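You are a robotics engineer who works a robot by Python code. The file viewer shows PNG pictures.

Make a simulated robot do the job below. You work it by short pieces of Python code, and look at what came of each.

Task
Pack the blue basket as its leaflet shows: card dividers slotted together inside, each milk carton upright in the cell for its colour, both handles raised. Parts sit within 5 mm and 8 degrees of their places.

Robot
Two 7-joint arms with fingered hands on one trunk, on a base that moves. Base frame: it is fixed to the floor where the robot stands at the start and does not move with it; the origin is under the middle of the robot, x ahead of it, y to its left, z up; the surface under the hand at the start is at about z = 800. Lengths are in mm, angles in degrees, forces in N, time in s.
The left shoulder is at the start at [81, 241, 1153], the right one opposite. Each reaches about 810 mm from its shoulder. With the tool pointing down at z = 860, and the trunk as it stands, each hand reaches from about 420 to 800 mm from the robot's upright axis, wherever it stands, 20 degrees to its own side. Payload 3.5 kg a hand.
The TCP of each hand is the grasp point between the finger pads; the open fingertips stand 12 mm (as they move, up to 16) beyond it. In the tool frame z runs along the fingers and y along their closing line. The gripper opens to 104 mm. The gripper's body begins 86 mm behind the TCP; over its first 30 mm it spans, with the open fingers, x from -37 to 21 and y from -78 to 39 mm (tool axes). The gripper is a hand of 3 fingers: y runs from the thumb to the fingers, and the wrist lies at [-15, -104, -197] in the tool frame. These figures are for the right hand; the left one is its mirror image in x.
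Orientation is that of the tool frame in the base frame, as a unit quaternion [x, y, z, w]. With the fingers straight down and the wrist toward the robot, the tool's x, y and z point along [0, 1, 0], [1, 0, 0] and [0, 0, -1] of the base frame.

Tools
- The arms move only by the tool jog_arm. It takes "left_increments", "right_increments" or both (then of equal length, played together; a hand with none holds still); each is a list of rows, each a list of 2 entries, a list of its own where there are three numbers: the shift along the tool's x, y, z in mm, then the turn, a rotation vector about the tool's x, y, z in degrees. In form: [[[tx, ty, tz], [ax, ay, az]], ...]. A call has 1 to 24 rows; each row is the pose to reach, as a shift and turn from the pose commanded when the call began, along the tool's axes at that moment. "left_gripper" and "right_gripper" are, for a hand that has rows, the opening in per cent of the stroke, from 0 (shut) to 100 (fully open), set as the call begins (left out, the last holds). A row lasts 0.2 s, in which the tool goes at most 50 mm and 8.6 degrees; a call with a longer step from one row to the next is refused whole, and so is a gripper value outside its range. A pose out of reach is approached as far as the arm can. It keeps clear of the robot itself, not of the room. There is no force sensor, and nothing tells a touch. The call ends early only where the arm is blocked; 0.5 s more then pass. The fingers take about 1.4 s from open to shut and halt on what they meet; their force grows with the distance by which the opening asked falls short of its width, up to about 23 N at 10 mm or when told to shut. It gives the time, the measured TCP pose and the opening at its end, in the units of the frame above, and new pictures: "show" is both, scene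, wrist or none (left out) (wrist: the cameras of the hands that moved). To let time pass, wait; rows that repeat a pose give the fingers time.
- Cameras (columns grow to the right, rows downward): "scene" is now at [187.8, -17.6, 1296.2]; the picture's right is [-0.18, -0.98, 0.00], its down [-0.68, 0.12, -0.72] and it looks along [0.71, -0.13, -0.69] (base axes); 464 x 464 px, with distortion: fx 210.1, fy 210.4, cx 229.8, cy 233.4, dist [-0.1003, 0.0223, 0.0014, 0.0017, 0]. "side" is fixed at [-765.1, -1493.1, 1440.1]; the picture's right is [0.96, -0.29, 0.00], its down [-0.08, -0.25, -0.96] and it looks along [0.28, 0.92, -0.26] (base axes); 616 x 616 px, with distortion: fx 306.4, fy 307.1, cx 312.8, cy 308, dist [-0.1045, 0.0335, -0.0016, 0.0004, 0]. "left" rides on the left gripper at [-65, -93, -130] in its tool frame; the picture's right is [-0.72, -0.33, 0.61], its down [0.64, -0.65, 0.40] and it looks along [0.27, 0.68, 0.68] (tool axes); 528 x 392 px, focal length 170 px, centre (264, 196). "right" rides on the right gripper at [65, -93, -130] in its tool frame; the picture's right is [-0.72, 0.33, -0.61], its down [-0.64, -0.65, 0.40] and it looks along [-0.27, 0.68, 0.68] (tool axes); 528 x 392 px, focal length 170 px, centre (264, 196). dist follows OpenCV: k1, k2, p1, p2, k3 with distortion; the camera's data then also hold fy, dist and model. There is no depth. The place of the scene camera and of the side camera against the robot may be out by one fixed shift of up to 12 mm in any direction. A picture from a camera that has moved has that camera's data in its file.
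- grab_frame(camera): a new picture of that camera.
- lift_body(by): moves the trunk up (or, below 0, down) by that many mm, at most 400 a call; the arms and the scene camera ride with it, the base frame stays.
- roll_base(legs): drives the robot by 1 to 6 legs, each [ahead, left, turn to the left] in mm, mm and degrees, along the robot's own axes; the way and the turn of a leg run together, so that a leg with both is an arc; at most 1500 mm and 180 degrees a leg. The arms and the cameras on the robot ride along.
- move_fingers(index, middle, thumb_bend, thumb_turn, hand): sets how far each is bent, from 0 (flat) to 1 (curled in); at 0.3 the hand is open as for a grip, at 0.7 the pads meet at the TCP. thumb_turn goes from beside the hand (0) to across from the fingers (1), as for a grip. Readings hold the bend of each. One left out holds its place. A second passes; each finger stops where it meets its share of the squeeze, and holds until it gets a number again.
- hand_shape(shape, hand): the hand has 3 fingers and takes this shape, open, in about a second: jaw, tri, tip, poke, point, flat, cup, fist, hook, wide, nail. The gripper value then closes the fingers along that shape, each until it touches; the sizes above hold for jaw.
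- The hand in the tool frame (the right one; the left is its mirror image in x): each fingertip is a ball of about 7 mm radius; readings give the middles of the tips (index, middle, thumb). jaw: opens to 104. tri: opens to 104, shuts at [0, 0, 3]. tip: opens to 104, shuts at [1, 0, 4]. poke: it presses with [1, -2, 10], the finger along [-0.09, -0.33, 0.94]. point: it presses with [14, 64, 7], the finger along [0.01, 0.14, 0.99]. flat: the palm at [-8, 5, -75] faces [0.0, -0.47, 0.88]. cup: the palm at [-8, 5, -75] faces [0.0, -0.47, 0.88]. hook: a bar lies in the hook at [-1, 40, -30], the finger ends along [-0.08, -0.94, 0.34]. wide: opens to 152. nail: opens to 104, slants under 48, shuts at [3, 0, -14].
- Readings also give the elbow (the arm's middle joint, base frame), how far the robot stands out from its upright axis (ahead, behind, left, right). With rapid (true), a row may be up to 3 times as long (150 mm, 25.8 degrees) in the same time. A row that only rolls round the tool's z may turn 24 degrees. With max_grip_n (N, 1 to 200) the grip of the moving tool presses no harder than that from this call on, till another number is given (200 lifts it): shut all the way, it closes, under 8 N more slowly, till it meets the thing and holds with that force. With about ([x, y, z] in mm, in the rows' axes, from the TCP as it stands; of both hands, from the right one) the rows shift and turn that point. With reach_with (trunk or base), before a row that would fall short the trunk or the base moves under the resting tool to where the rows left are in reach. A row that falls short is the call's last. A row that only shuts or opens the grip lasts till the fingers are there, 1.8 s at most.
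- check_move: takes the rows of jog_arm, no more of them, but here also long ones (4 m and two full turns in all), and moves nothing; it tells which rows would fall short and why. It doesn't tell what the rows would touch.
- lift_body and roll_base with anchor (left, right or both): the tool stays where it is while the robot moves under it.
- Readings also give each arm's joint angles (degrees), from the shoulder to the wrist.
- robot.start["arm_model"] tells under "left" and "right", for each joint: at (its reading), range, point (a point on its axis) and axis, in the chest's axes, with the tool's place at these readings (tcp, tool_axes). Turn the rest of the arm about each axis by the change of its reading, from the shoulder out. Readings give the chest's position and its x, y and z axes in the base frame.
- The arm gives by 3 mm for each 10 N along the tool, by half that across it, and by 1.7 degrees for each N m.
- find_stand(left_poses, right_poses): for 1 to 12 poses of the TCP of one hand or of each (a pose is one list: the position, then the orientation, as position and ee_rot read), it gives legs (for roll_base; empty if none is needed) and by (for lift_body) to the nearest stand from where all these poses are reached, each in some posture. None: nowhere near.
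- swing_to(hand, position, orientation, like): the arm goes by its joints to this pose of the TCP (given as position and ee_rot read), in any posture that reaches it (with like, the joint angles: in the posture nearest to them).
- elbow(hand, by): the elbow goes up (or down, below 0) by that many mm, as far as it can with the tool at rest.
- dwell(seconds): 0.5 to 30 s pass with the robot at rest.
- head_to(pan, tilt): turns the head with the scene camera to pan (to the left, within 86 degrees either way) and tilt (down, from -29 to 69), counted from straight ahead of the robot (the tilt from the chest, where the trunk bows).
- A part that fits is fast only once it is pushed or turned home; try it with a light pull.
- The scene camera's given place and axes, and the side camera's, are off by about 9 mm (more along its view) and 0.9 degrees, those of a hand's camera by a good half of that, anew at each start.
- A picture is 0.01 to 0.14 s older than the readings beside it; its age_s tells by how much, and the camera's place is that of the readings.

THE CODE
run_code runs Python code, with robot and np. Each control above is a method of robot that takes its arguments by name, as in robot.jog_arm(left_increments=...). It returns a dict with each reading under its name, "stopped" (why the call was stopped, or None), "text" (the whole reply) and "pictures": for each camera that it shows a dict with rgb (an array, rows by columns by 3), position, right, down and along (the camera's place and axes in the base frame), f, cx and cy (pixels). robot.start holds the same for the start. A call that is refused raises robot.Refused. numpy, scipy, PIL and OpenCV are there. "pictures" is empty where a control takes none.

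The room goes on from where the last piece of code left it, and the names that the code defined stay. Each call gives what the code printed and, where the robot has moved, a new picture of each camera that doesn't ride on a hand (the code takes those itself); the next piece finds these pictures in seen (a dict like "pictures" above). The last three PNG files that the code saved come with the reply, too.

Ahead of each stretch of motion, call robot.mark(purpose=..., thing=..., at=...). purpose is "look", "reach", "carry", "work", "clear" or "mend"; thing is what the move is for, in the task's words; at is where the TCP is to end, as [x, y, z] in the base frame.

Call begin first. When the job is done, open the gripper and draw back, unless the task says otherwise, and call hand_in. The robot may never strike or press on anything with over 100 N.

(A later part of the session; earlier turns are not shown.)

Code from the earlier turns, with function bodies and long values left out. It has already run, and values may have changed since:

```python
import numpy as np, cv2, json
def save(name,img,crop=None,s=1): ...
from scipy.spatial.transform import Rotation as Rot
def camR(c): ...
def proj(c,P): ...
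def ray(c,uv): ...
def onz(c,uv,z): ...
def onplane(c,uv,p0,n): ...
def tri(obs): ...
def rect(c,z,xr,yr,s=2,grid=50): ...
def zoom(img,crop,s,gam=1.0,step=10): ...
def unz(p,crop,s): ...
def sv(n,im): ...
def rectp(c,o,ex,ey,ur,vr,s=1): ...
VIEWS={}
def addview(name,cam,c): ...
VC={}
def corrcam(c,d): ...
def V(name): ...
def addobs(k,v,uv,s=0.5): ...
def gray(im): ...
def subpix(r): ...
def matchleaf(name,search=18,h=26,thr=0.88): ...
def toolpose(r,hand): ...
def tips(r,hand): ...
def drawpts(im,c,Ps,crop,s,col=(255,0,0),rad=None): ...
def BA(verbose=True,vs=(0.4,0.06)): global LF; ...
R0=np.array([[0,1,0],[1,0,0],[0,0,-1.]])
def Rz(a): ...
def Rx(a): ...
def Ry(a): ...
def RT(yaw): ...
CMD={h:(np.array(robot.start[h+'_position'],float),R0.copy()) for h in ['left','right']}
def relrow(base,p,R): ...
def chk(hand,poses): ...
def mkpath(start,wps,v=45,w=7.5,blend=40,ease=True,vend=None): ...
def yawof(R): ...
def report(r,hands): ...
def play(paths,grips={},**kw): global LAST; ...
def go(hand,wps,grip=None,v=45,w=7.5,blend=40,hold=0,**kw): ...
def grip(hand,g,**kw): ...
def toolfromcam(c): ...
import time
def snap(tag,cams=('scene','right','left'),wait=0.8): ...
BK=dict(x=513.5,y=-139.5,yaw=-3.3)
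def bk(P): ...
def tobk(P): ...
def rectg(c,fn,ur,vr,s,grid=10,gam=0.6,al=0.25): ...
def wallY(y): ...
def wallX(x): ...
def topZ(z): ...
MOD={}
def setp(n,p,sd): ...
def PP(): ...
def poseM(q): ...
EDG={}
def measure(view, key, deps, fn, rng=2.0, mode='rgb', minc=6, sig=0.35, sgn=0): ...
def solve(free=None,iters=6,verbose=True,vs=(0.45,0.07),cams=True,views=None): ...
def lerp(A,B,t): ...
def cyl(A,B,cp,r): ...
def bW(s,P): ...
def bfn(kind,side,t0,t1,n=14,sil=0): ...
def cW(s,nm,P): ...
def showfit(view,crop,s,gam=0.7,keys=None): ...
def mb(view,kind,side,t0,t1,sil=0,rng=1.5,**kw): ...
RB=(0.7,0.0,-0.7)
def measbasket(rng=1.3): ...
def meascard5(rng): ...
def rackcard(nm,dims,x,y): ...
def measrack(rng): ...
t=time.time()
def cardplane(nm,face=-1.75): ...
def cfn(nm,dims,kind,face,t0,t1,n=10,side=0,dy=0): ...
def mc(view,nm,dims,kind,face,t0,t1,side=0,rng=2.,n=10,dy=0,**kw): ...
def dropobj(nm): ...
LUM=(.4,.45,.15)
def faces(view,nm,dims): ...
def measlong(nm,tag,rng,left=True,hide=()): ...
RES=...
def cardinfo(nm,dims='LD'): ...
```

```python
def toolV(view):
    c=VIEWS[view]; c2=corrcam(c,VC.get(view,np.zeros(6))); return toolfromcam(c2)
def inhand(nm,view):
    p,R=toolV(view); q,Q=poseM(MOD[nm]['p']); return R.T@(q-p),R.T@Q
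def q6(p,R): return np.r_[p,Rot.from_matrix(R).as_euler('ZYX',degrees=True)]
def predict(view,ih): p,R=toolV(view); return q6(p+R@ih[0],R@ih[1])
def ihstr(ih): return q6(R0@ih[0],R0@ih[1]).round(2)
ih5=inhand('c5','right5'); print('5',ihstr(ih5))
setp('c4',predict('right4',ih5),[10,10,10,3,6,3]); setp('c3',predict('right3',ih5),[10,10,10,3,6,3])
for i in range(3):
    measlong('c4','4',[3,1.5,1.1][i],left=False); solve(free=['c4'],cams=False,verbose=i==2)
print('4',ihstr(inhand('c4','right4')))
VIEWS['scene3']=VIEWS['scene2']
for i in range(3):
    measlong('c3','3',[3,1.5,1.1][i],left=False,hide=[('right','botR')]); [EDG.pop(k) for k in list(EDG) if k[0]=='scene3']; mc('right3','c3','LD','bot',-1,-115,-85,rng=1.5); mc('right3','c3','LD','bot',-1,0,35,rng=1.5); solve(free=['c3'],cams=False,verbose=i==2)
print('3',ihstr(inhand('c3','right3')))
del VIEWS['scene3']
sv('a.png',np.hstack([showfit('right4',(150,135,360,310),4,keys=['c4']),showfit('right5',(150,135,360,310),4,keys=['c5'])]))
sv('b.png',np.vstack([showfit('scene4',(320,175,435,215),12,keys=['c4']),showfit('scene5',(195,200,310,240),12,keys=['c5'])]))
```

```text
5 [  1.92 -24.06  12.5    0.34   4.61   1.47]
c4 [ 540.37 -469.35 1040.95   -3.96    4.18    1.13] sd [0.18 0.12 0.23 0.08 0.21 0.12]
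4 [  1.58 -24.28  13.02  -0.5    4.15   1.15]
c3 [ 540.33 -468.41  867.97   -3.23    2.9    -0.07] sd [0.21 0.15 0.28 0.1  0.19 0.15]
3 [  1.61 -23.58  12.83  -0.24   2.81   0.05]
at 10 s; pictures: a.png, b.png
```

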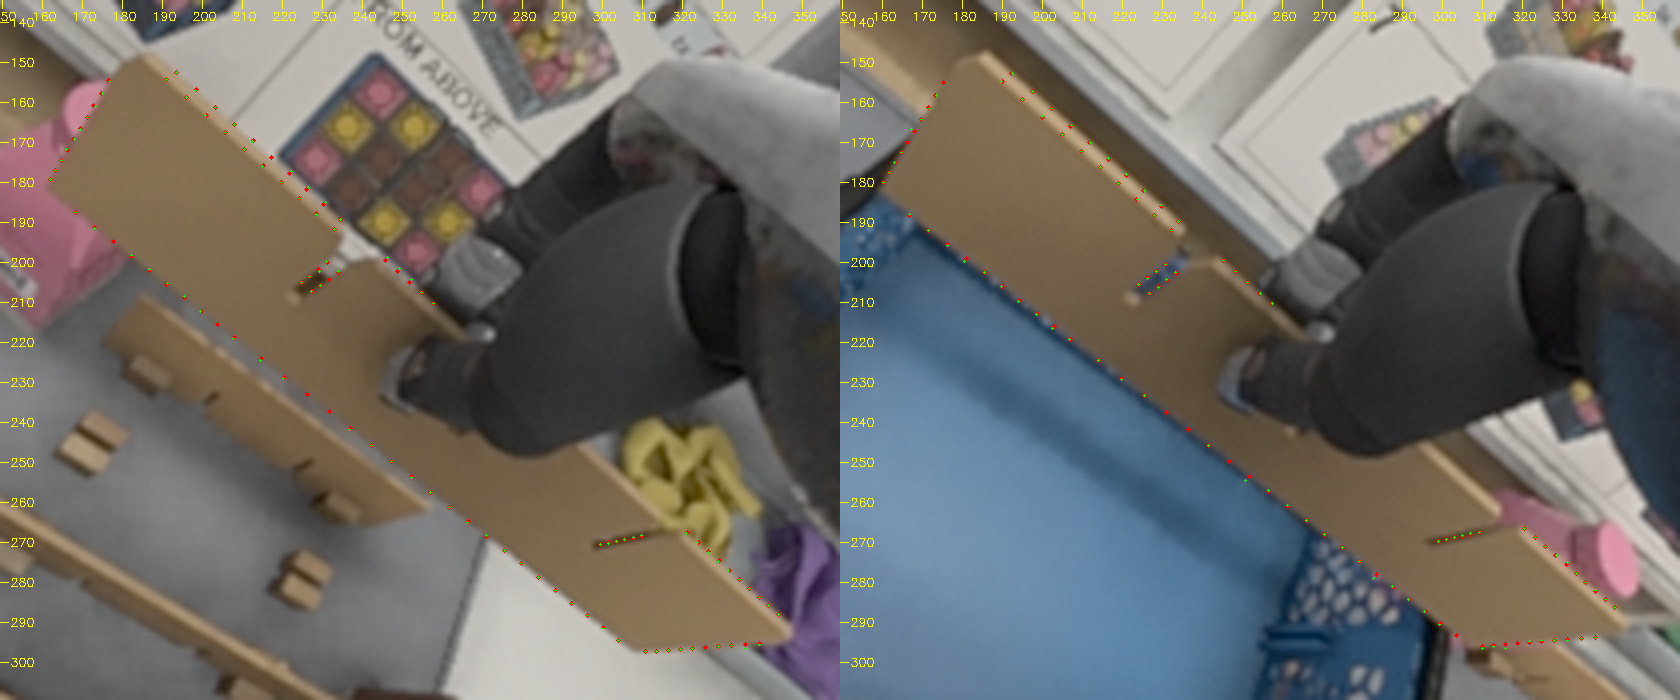

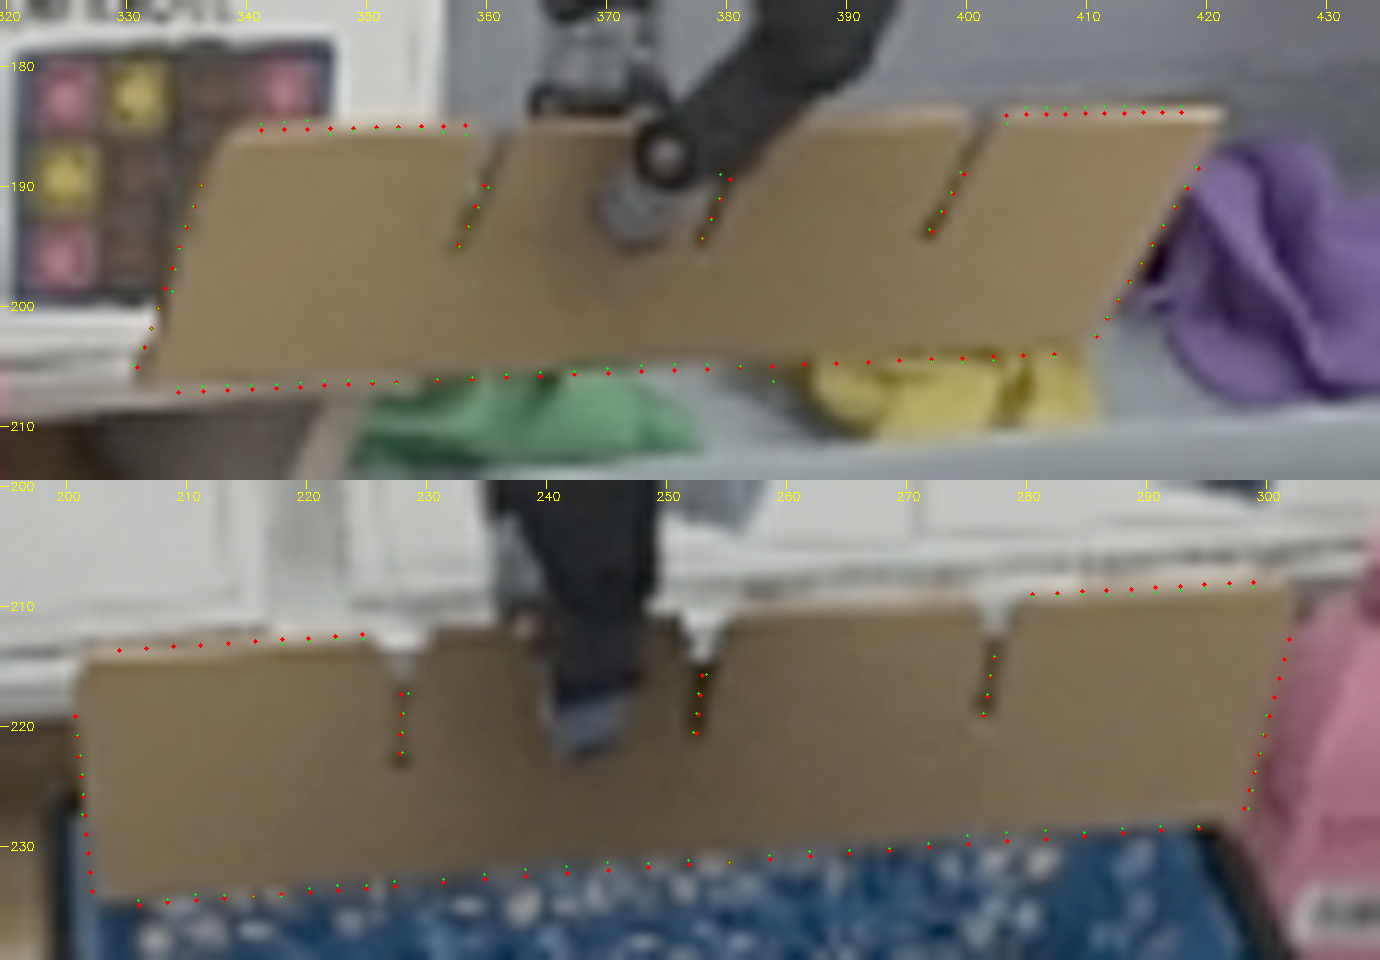

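```python
def aim(hand,cur6,tgt6):
    p,R=poseM(cur6); q,Q=poseM(tgt6); D=Q@R.T
    return q+D@(CMD[hand][0]-p),D@CMD[hand][1]
def tgt(x,y,z,yaw=0,pitch=0,roll=0): return np.r_[bk([x,y,z]),BK['yaw']+yaw,pitch,roll]
def moved(nm,v0,v1): return predict(v1,inhand(nm,v0))
pose=aim('right',MOD['c5']['p'],tgt(30,0,976)); print(pose[0])
r=go('right',[pose],v=12,w=2.5)
snap('6')
setp('c6',moved('c5','right5','right6'),[10,10,10,3,6,3])
print(MOD['c6']['p'])
for v in ['right6','scene6','left6']: print(matchleaf(v,search=6,thr=0.93))
def measbasket_hand(v,rng=1.2):
    BL=(0,0.3,0.7)
    for q in (1,-1):
        mb(v,'barX',-1,45,115,sil=q,rng=rng+1.5,mode=BL,minc=15); mb(v,'barY',1,-82,-47,sil=q,rng=rng+1,mode=BL)
    mb(v,'floorX',-1,-100,100,rng=rng+1,minc=3,sig=.6)
    for sd_ in (1,-1):
        for t in [(-80,-42),(-18,18)]: mb(v,'floorY',sd_,*t,rng=rng,minc=3,sig=.6)
for i in range(2):
    measlong('c6','6',[2,1.1][i]); measbasket_hand('right6'); solve(verbose=i)
cardinfo('c6'); print(ihstr(inhand('c6','right6')))
sv('a.png',showfit('right6',(60,130,380,392),5)); sv('b.png',np.hstack([showfit('scene6',(190,200,325,300),6),showfit('left6',(380,160,528,260),6)]))
```

```text
[ 542.52658208 -112.98863205  962.84539558]
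right pos [ 541.5 -111.7  962.1] err [-1.   1.3 -0.7] [-0.1   0.12  0.06] yaw -3.43 gap 0.2 tips [[5.2, 5.2, 4.8], [-9.7, 4.8, 3.3], [-0.4, -7.5, 2.0]] 
   q [82.6, 31.2, -69.9, 114.3, 39.0, -98.2, 73.1] elbow [346.1, -373.4, 1079.6]
t 10.8 stopped None chest [62.7, 0.7, 1155.4] base [3.6, -0.2, -0.0]
[ 542.13054147 -136.02894393  975.42582844   -3.18955889    0.11109134   -0.11746041]
7
25
15
Cscene [ 4.23  4.36 -7.2  -0.26  0.14  0.41] sd [0.83 0.87 0.7  0.1  0.08 0.07]
Cright [ 4.02  3.48 -4.31 -0.33  0.58 -0.52] sd [0.5  0.51 0.73 0.08 0.08 0.07]
Cleft [-4.35  5.34  8.84  0.6   0.22  0.41] sd [0.79 0.82 0.83 0.11 0.1  0.08]
Cside [ 4.31 -0.47  2.75 -0.59  0.21  0.17] sd [5.25 5.32 4.44 0.13 0.16 0.19]
Gcap [945.63] sd [0.72]
Gmat [805.62] sd [1.62]
Gdiv [868.08] sd [0.86]
bk [ 511.3  -136.41   -3.36] sd [0.7  0.54 0.09]
bd [119.42  87.4  816.03 127.24  95.59 914.23 911.06   3.5  910.   121.    89.  ] sd [0.35 0.26 1.07 0.35 0.2  0.99 0.84 0.03 4.   3.   3.  ]
D4 [ 537.37 -468.6   867.87   -3.25   -1.03    0.02] sd [0.71 0.6  0.78 0.1  0.23 0.05]
LD [121.11  59.59   1.77  59.03] sd [0.22 0.34 0.03 0.14]
sw [1.69] sd [0.07]
D3 [ 492.47 -467.33  867.5    -3.3    -1.28   -0.  ] sd [0.72 0.94 1.11 0.12 0.38 0.05]
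SD [87.81 61.95  1.72 59.  ] sd [0.77 1.81 0.07 1.  ]
D2 [ 447.44 -463.4   866.9    -3.31    0.03    0.  ] sd [0.72 4.99 2.71 0.1  3.   0.05]
c5 [ 545.71 -142.66  997.75   -3.18    4.51    1.42] sd [0.66 0.49 0.69 0.12 0.28 0.14]
c4 [ 540.43 -469.56 1041.37   -4.01    4.23    1.11] sd [0.7  0.6  0.7  0.12 0.32 0.14]
c3 [ 540.28 -468.64  868.55   -3.26    2.85   -0.08] sd [0.84 0.74 0.88 0.14 0.3  0.18]
c6 [ 540.9  -136.62  977.38   -3.69   -0.07   -0.29] sd [0.67 0.49 0.69 0.11 0.27 0.13]
c6 corners in basket frame: TL,TR,BL,BR
 [[  30.2  122.6  976.8]
 [  28.9 -119.6  978. ]
 [  30.3  122.3  917.2]
 [  28.9 -119.9  918.4]]
[  1.23 -24.32  13.62  -0.12   4.47   1.31]
at 11 s; pictures: scene, side, a.png, b.png
```

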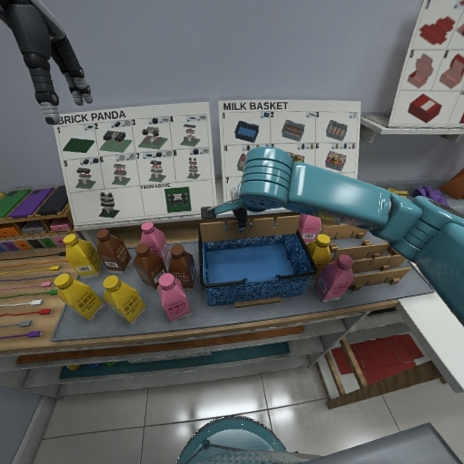

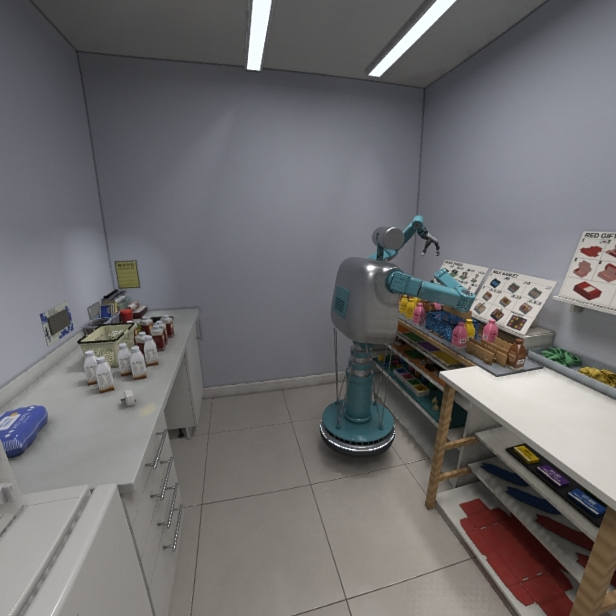

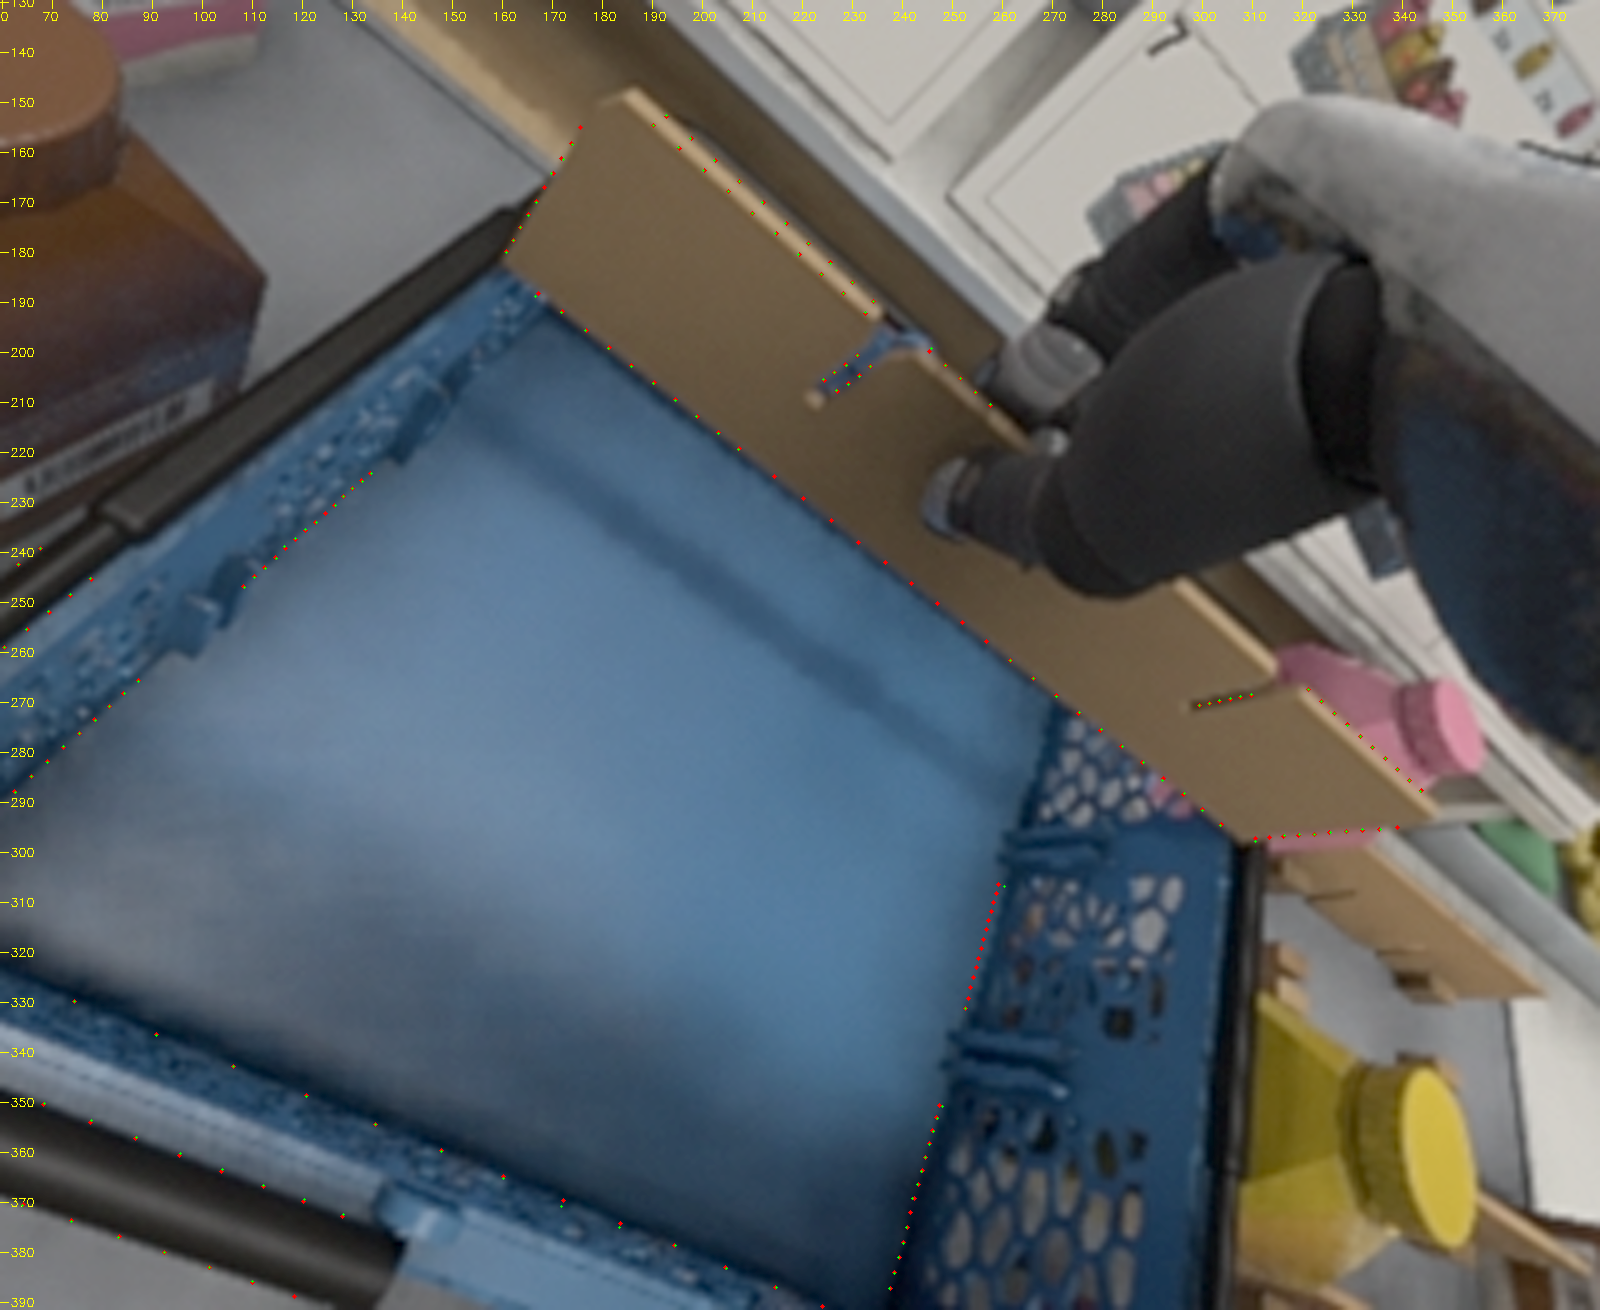

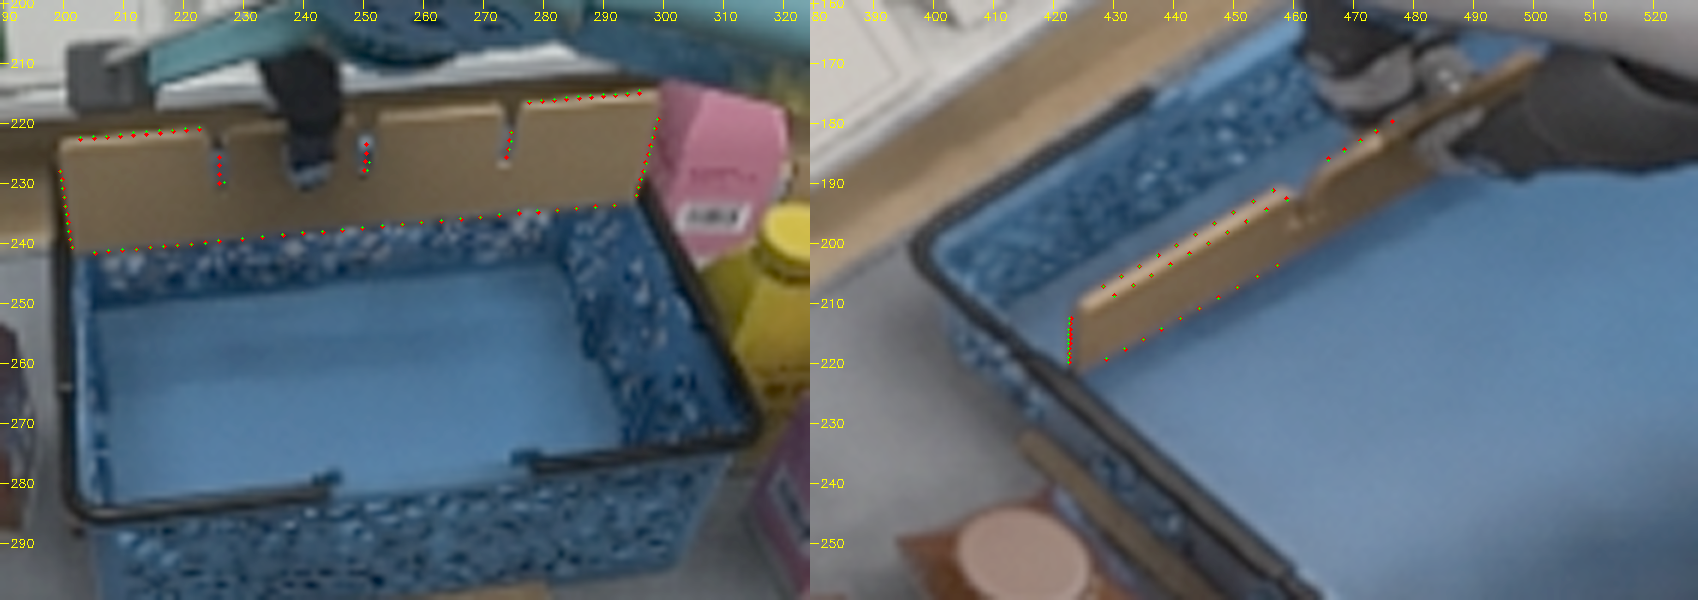

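```python
sv('a.png',np.vstack([rectg(V(v),topZ(913),(60,-60),(x0,x0-25),12,5,0.7,0.15) for v,x0 in [('right5',-80),('left0',108),('right0',-82),('scene0',-82),('right0',108)]]))
sv('b.png',np.hstack([rectg(V(v),topZ(911),(y0,y0-30),(60,-80),8,5,0.6,0.15) for v,y0 in [('right6',138),('left6',138),('scene6',138),('right6',-108),('right0',-108),('scene6',-108)]]))
sv('c.png',np.vstack([rectg(V(v),wallY(-122),(70,-95),(925,800),6,5,0.6,0.12) for v in ['right6','right0']]))
```

```text
at 11 s; pictures: a.png, b.png, c.png
```

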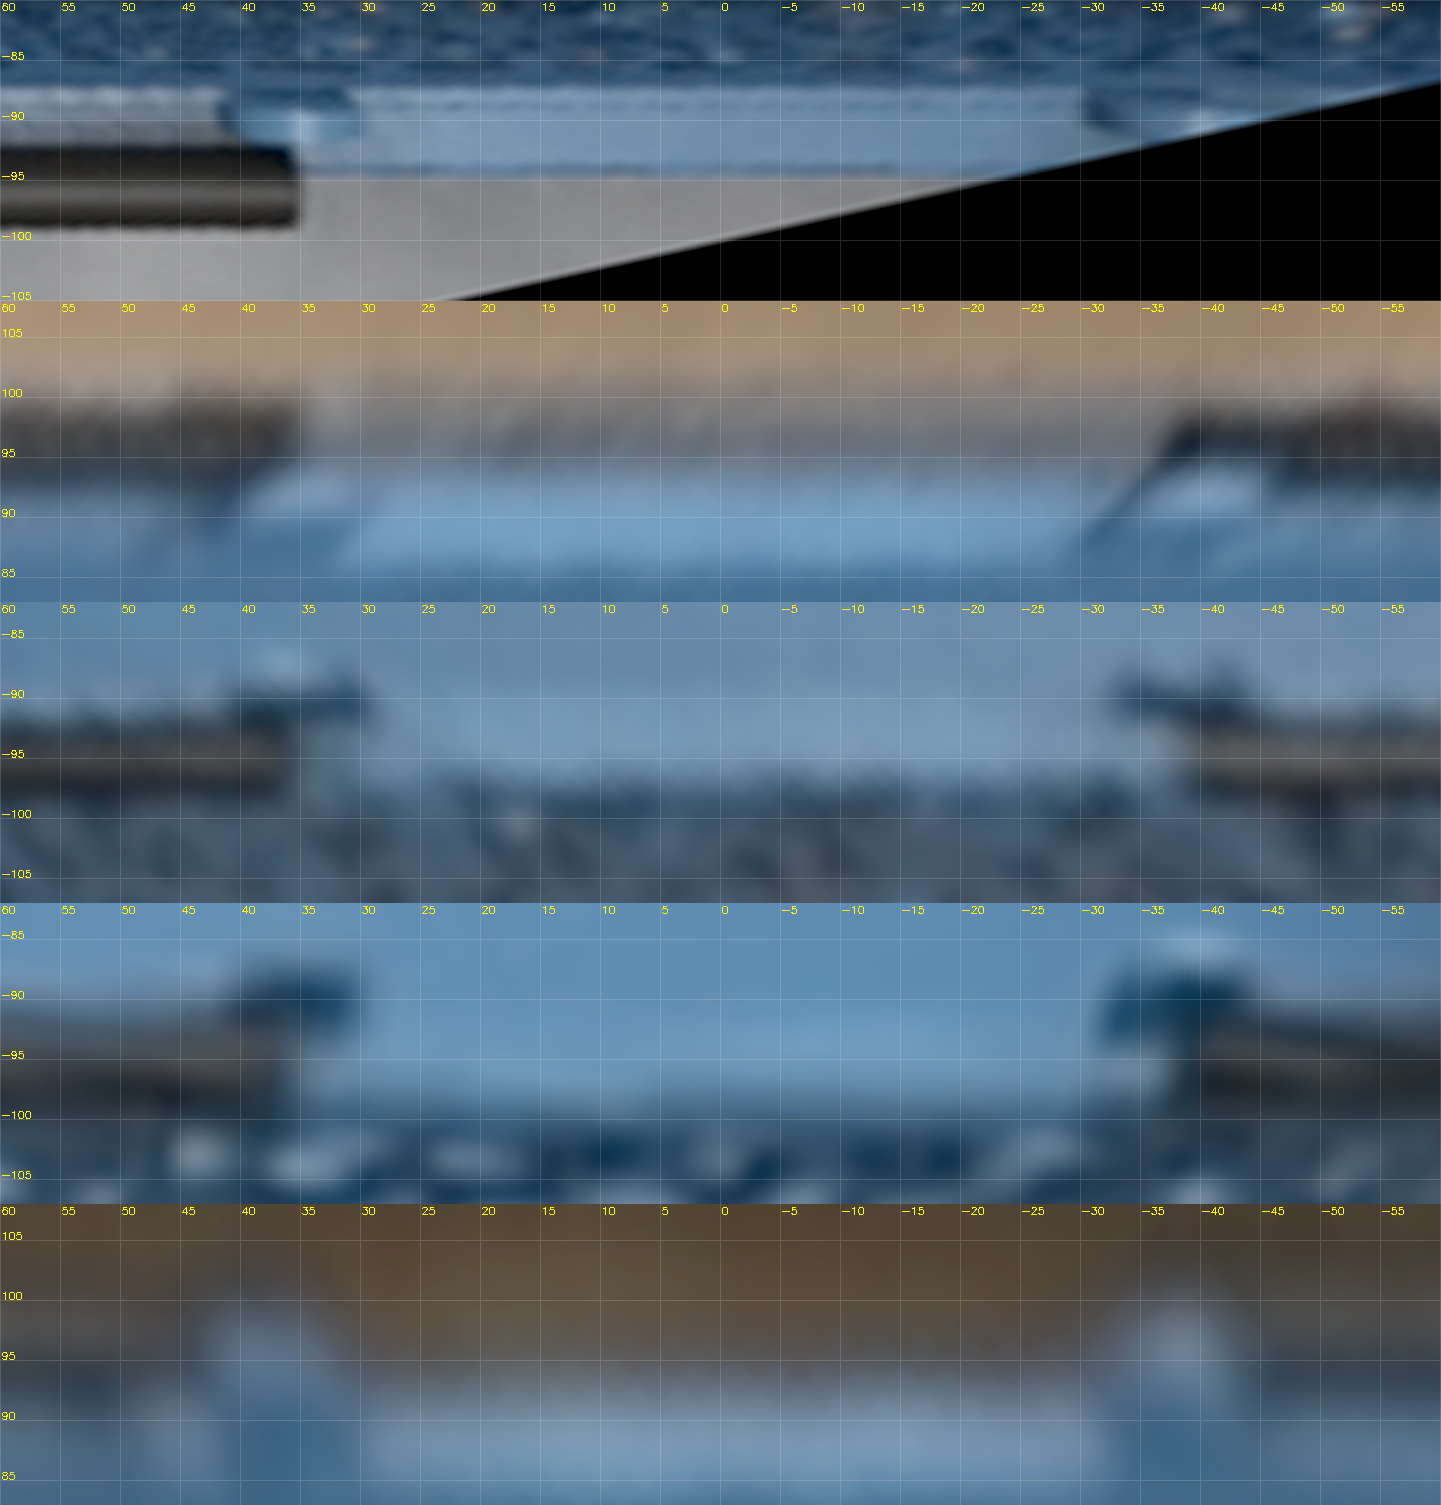

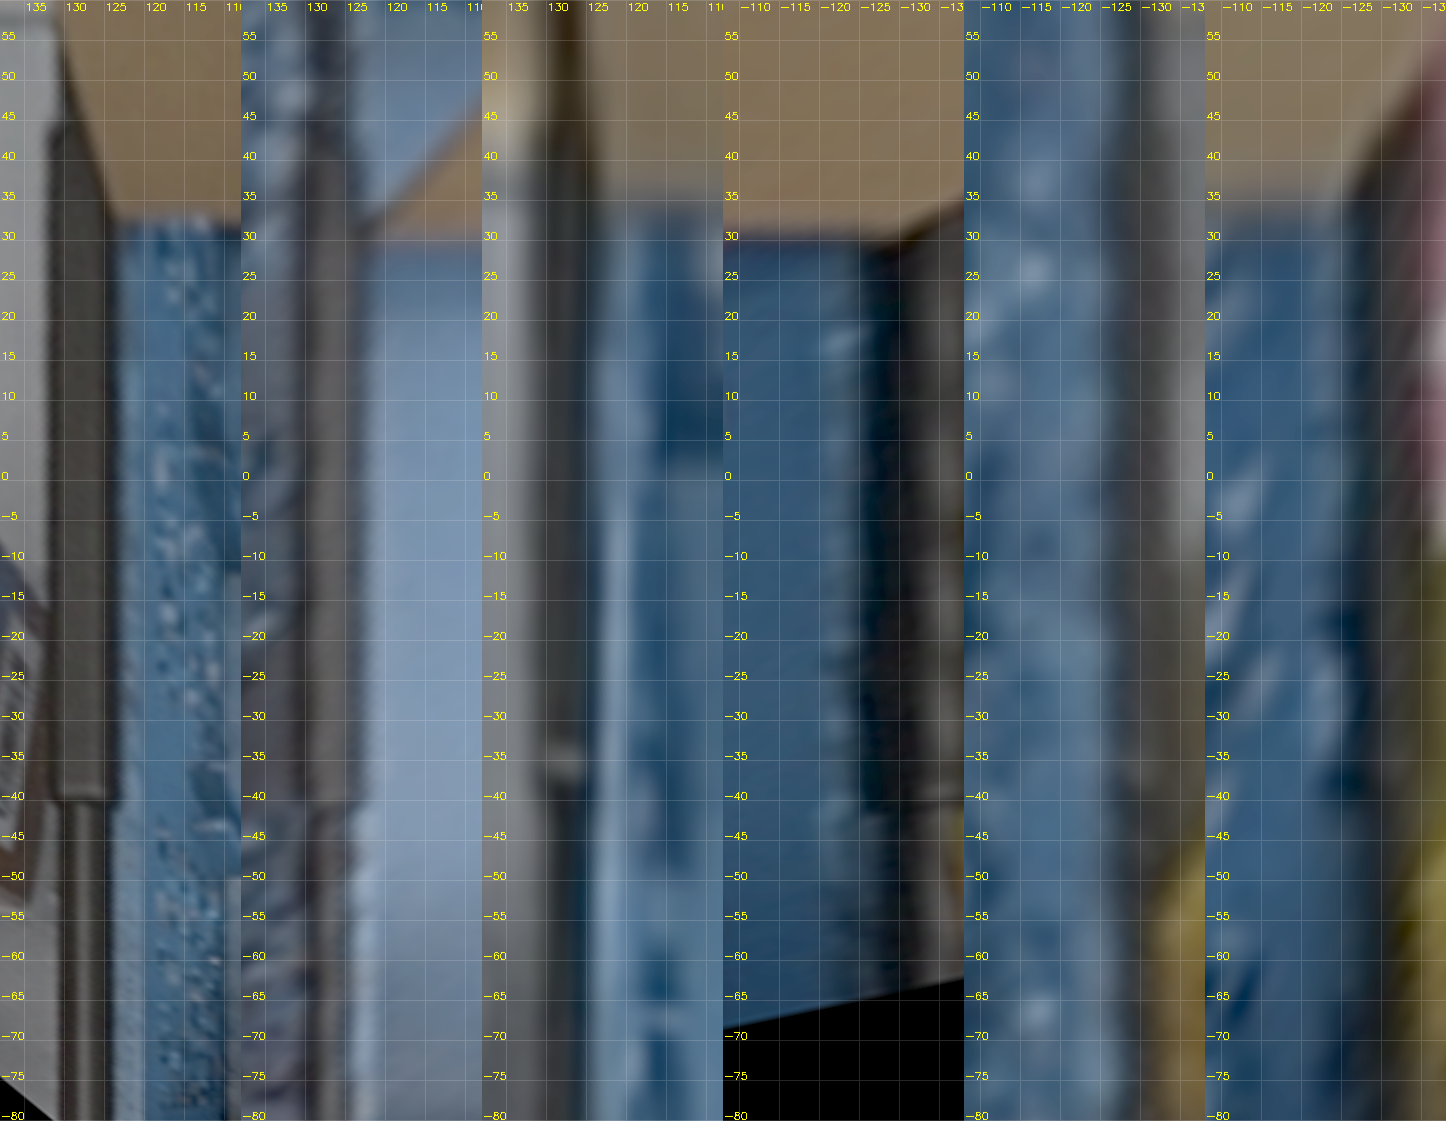

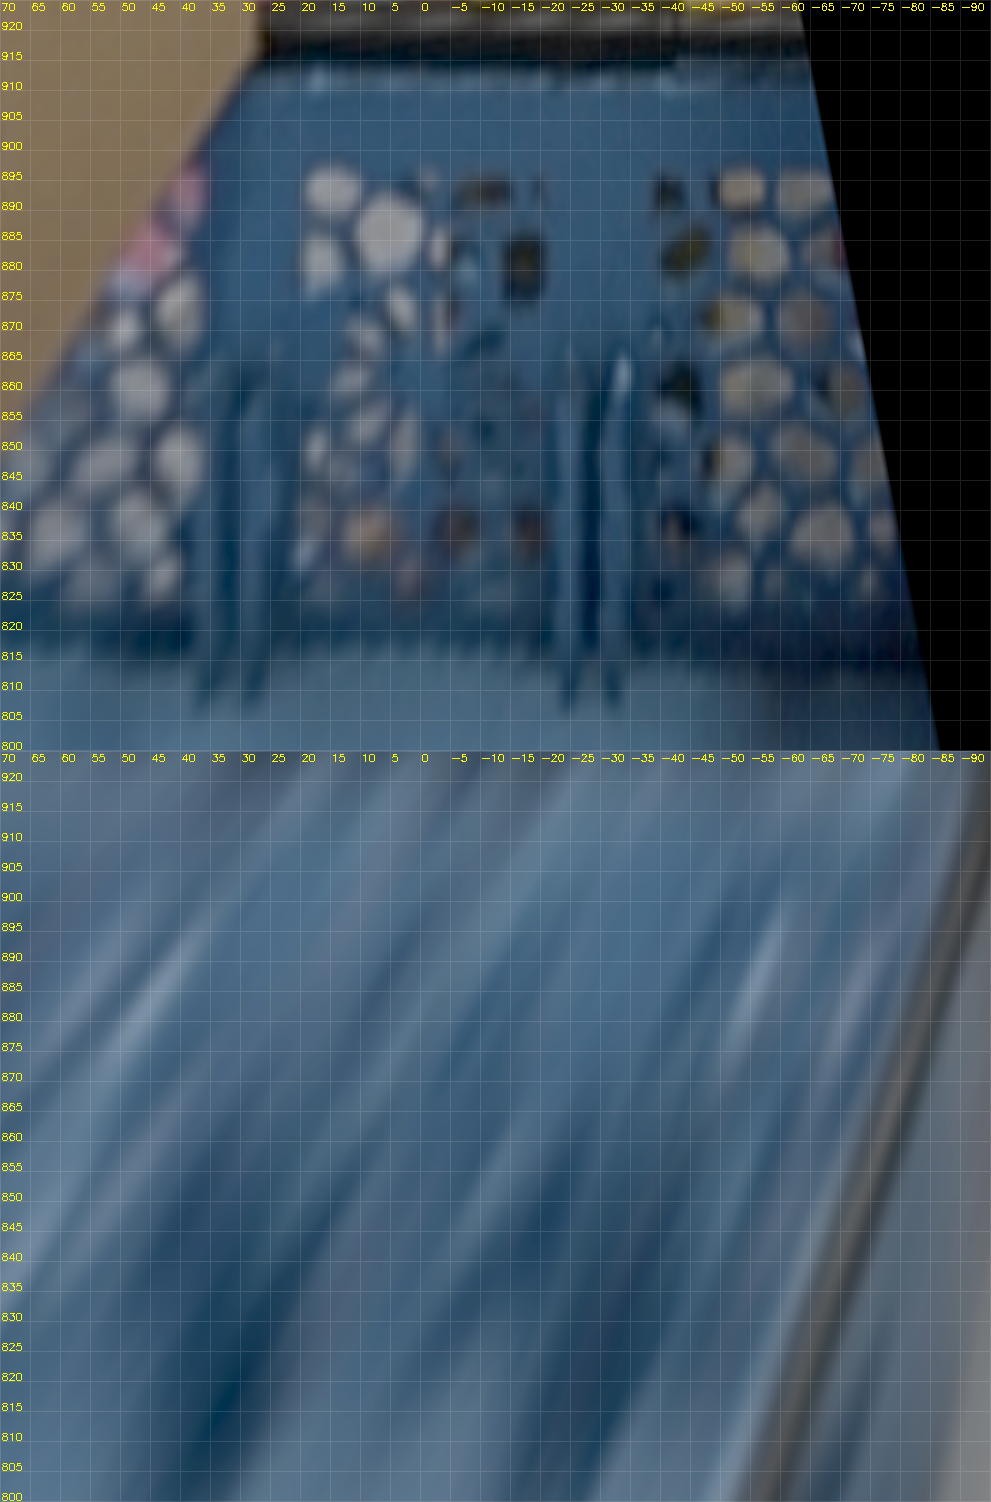

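```python
YC=-1.0
pose=aim('right',MOD['c6']['p'],tgt(29.8,YC,973)); print(pose[0]-CMD['right'][0])
r=go('right',[pose],v=4,w=2.5)
def track(nm0,tag0,nm,tag,left=True,hide=(),rngs=(2,1.1),bask=True):
    setp(nm,moved(nm0,'right'+tag0,'right'+tag),[10,10,10,3,6,3])
    for v in ['right','scene']+(['left'] if left else []): matchleaf(v+tag,search=6,thr=0.93)
    for g in rngs:
        measlong(nm,tag,g,left=left,hide=hide)
        if bask: measbasket_hand('right'+tag)
        solve(verbose=0,iters=4)
    print(nm,MOD[nm]['p'].round(2),'in hand',ihstr(inhand(nm,'right'+tag)),'bk',MOD['bk']['p'].round(2)); cardinfo(nm)
snap('7'); track('c6','6','c7','7')
sv('b.png',np.hstack([rectg(V(v),topZ(911),(y0,y0-30),(50,-10),10,5,0.6,0.15) for v,y0 in [('right7',138),('left7',138),('scene7',138),('right7',-108),('scene7',-108)]]))
```

```text
[-0.05489025 -2.45251204 -4.26025862]
right pos [ 542.8 -115.2  958.9] err [0.3 0.2 0.3] [-0.01 -0.02  0.08] yaw -3.12 gap 0.2 tips [[5.2, 5.2, 4.8], [-9.7, 4.8, 3.3], [-0.4, -7.5, 2.0]] 
   q [81.9, 32.2, -69.8, 114.8, 38.8, -97.1, 72.9] elbow [342.1, -377.8, 1076.5]
t 11.7 stopped None chest [62.7, 0.9, 1155.4] base [3.6, -0.2, -0.0]
c7 [ 540.4  -139.    974.05   -3.35    0.03    0.48] in hand [  0.95 -23.91  13.88  -0.19   4.51   1.56] bk [ 511.04 -136.5    -3.32]
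c7 corners in basket frame: TL,TR,BL,BR
 [[  29.5  120.2  975.1]
 [  29.4 -121.8  973. ]
 [  29.5  120.7  915.4]
 [  29.4 -121.3  913.3]]
at 12 s; pictures: scene, side, b.png
```

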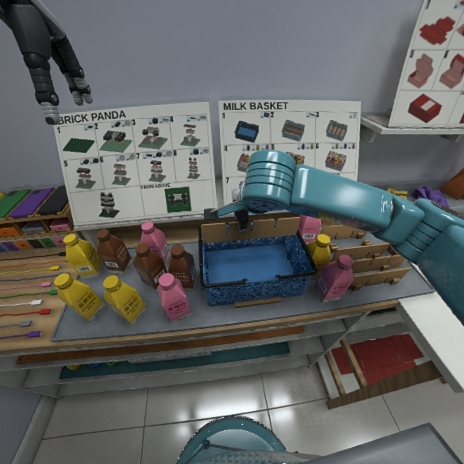

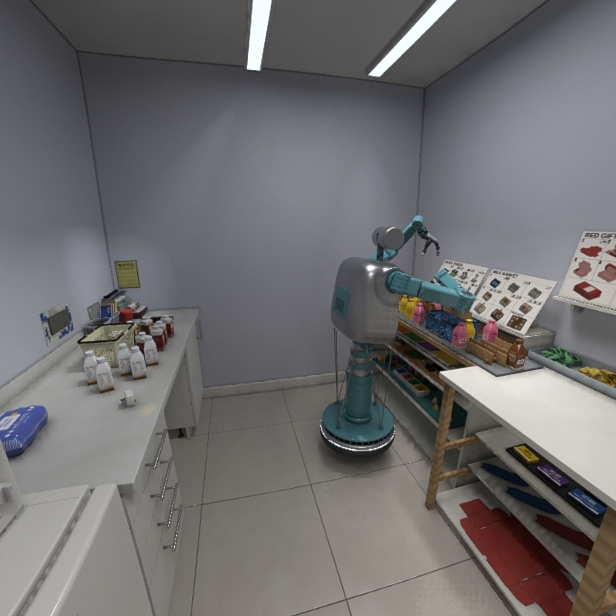

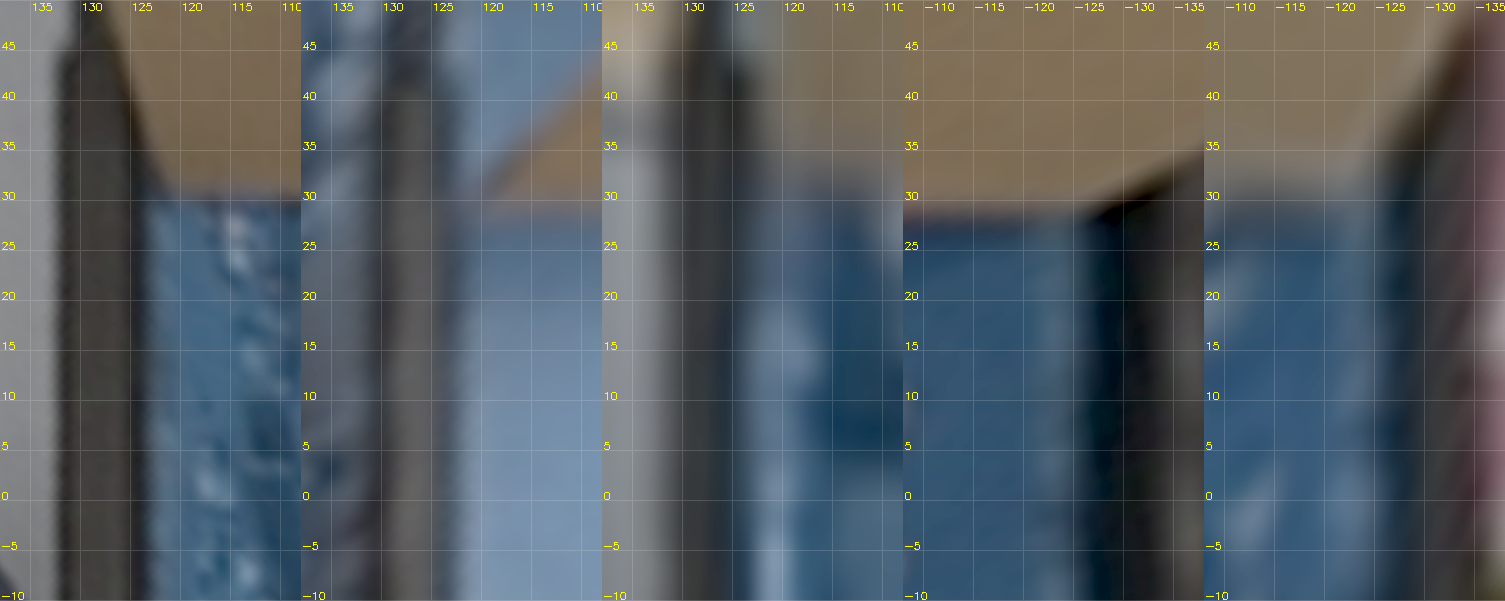

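```python
pose=aim('right',MOD['c7']['p'],tgt(29.8,-0.7,960)); print(pose[0]-CMD['right'][0])
r=go('right',[pose],v=4,w=2.5)
snap('8'); track('c7','7','c8','8',rngs=(4,2,1.1),left=False)
sv('a.png',showfit('right8',(130,130,380,330),6))
sv('b.png',np.hstack([zoom(VIEWS['scene8']['rgb'],(190,200,325,300),6,.7),zoom(VIEWS['left8']['rgb'],(380,160,528,260),6,.7)]))
```

```text
[  0.33729803  -0.06007765 -14.24476528]
right pos [ 541.5 -114.9  946.1] err [-1.3  0.6  1.8] [-0.01  0.15  0.19] yaw -2.94 gap 0.2 tips [[4.4, 3.8, 4.1], [-10.5, 5.4, 2.1], [-0.4, -7.5, 2.0]] 
   q [81.5, 32.4, -71.9, 114.5, 37.7, -95.7, 73.7] elbow [338.8, -380.1, 1074.0]
t 13.3 stopped None chest [62.7, 0.9, 1155.3] base [3.6, -0.2, -0.0]
c8 [ 540.26 -138.81  961.36   -4.8    -0.24   -1.72] in hand [  0.43 -23.65  14.44  -1.7    4.26  -0.22] bk [ 510.9  -136.46   -3.27]
c8 corners in basket frame: TL,TR,BL,BR
 [[  32.7  120.3  957.7]
 [  26.2 -121.6  965. ]
 [  32.9  118.5  898.1]
 [  26.4 -123.4  905.3]]
at 13 s; pictures: scene, side, a.png, b.png
```

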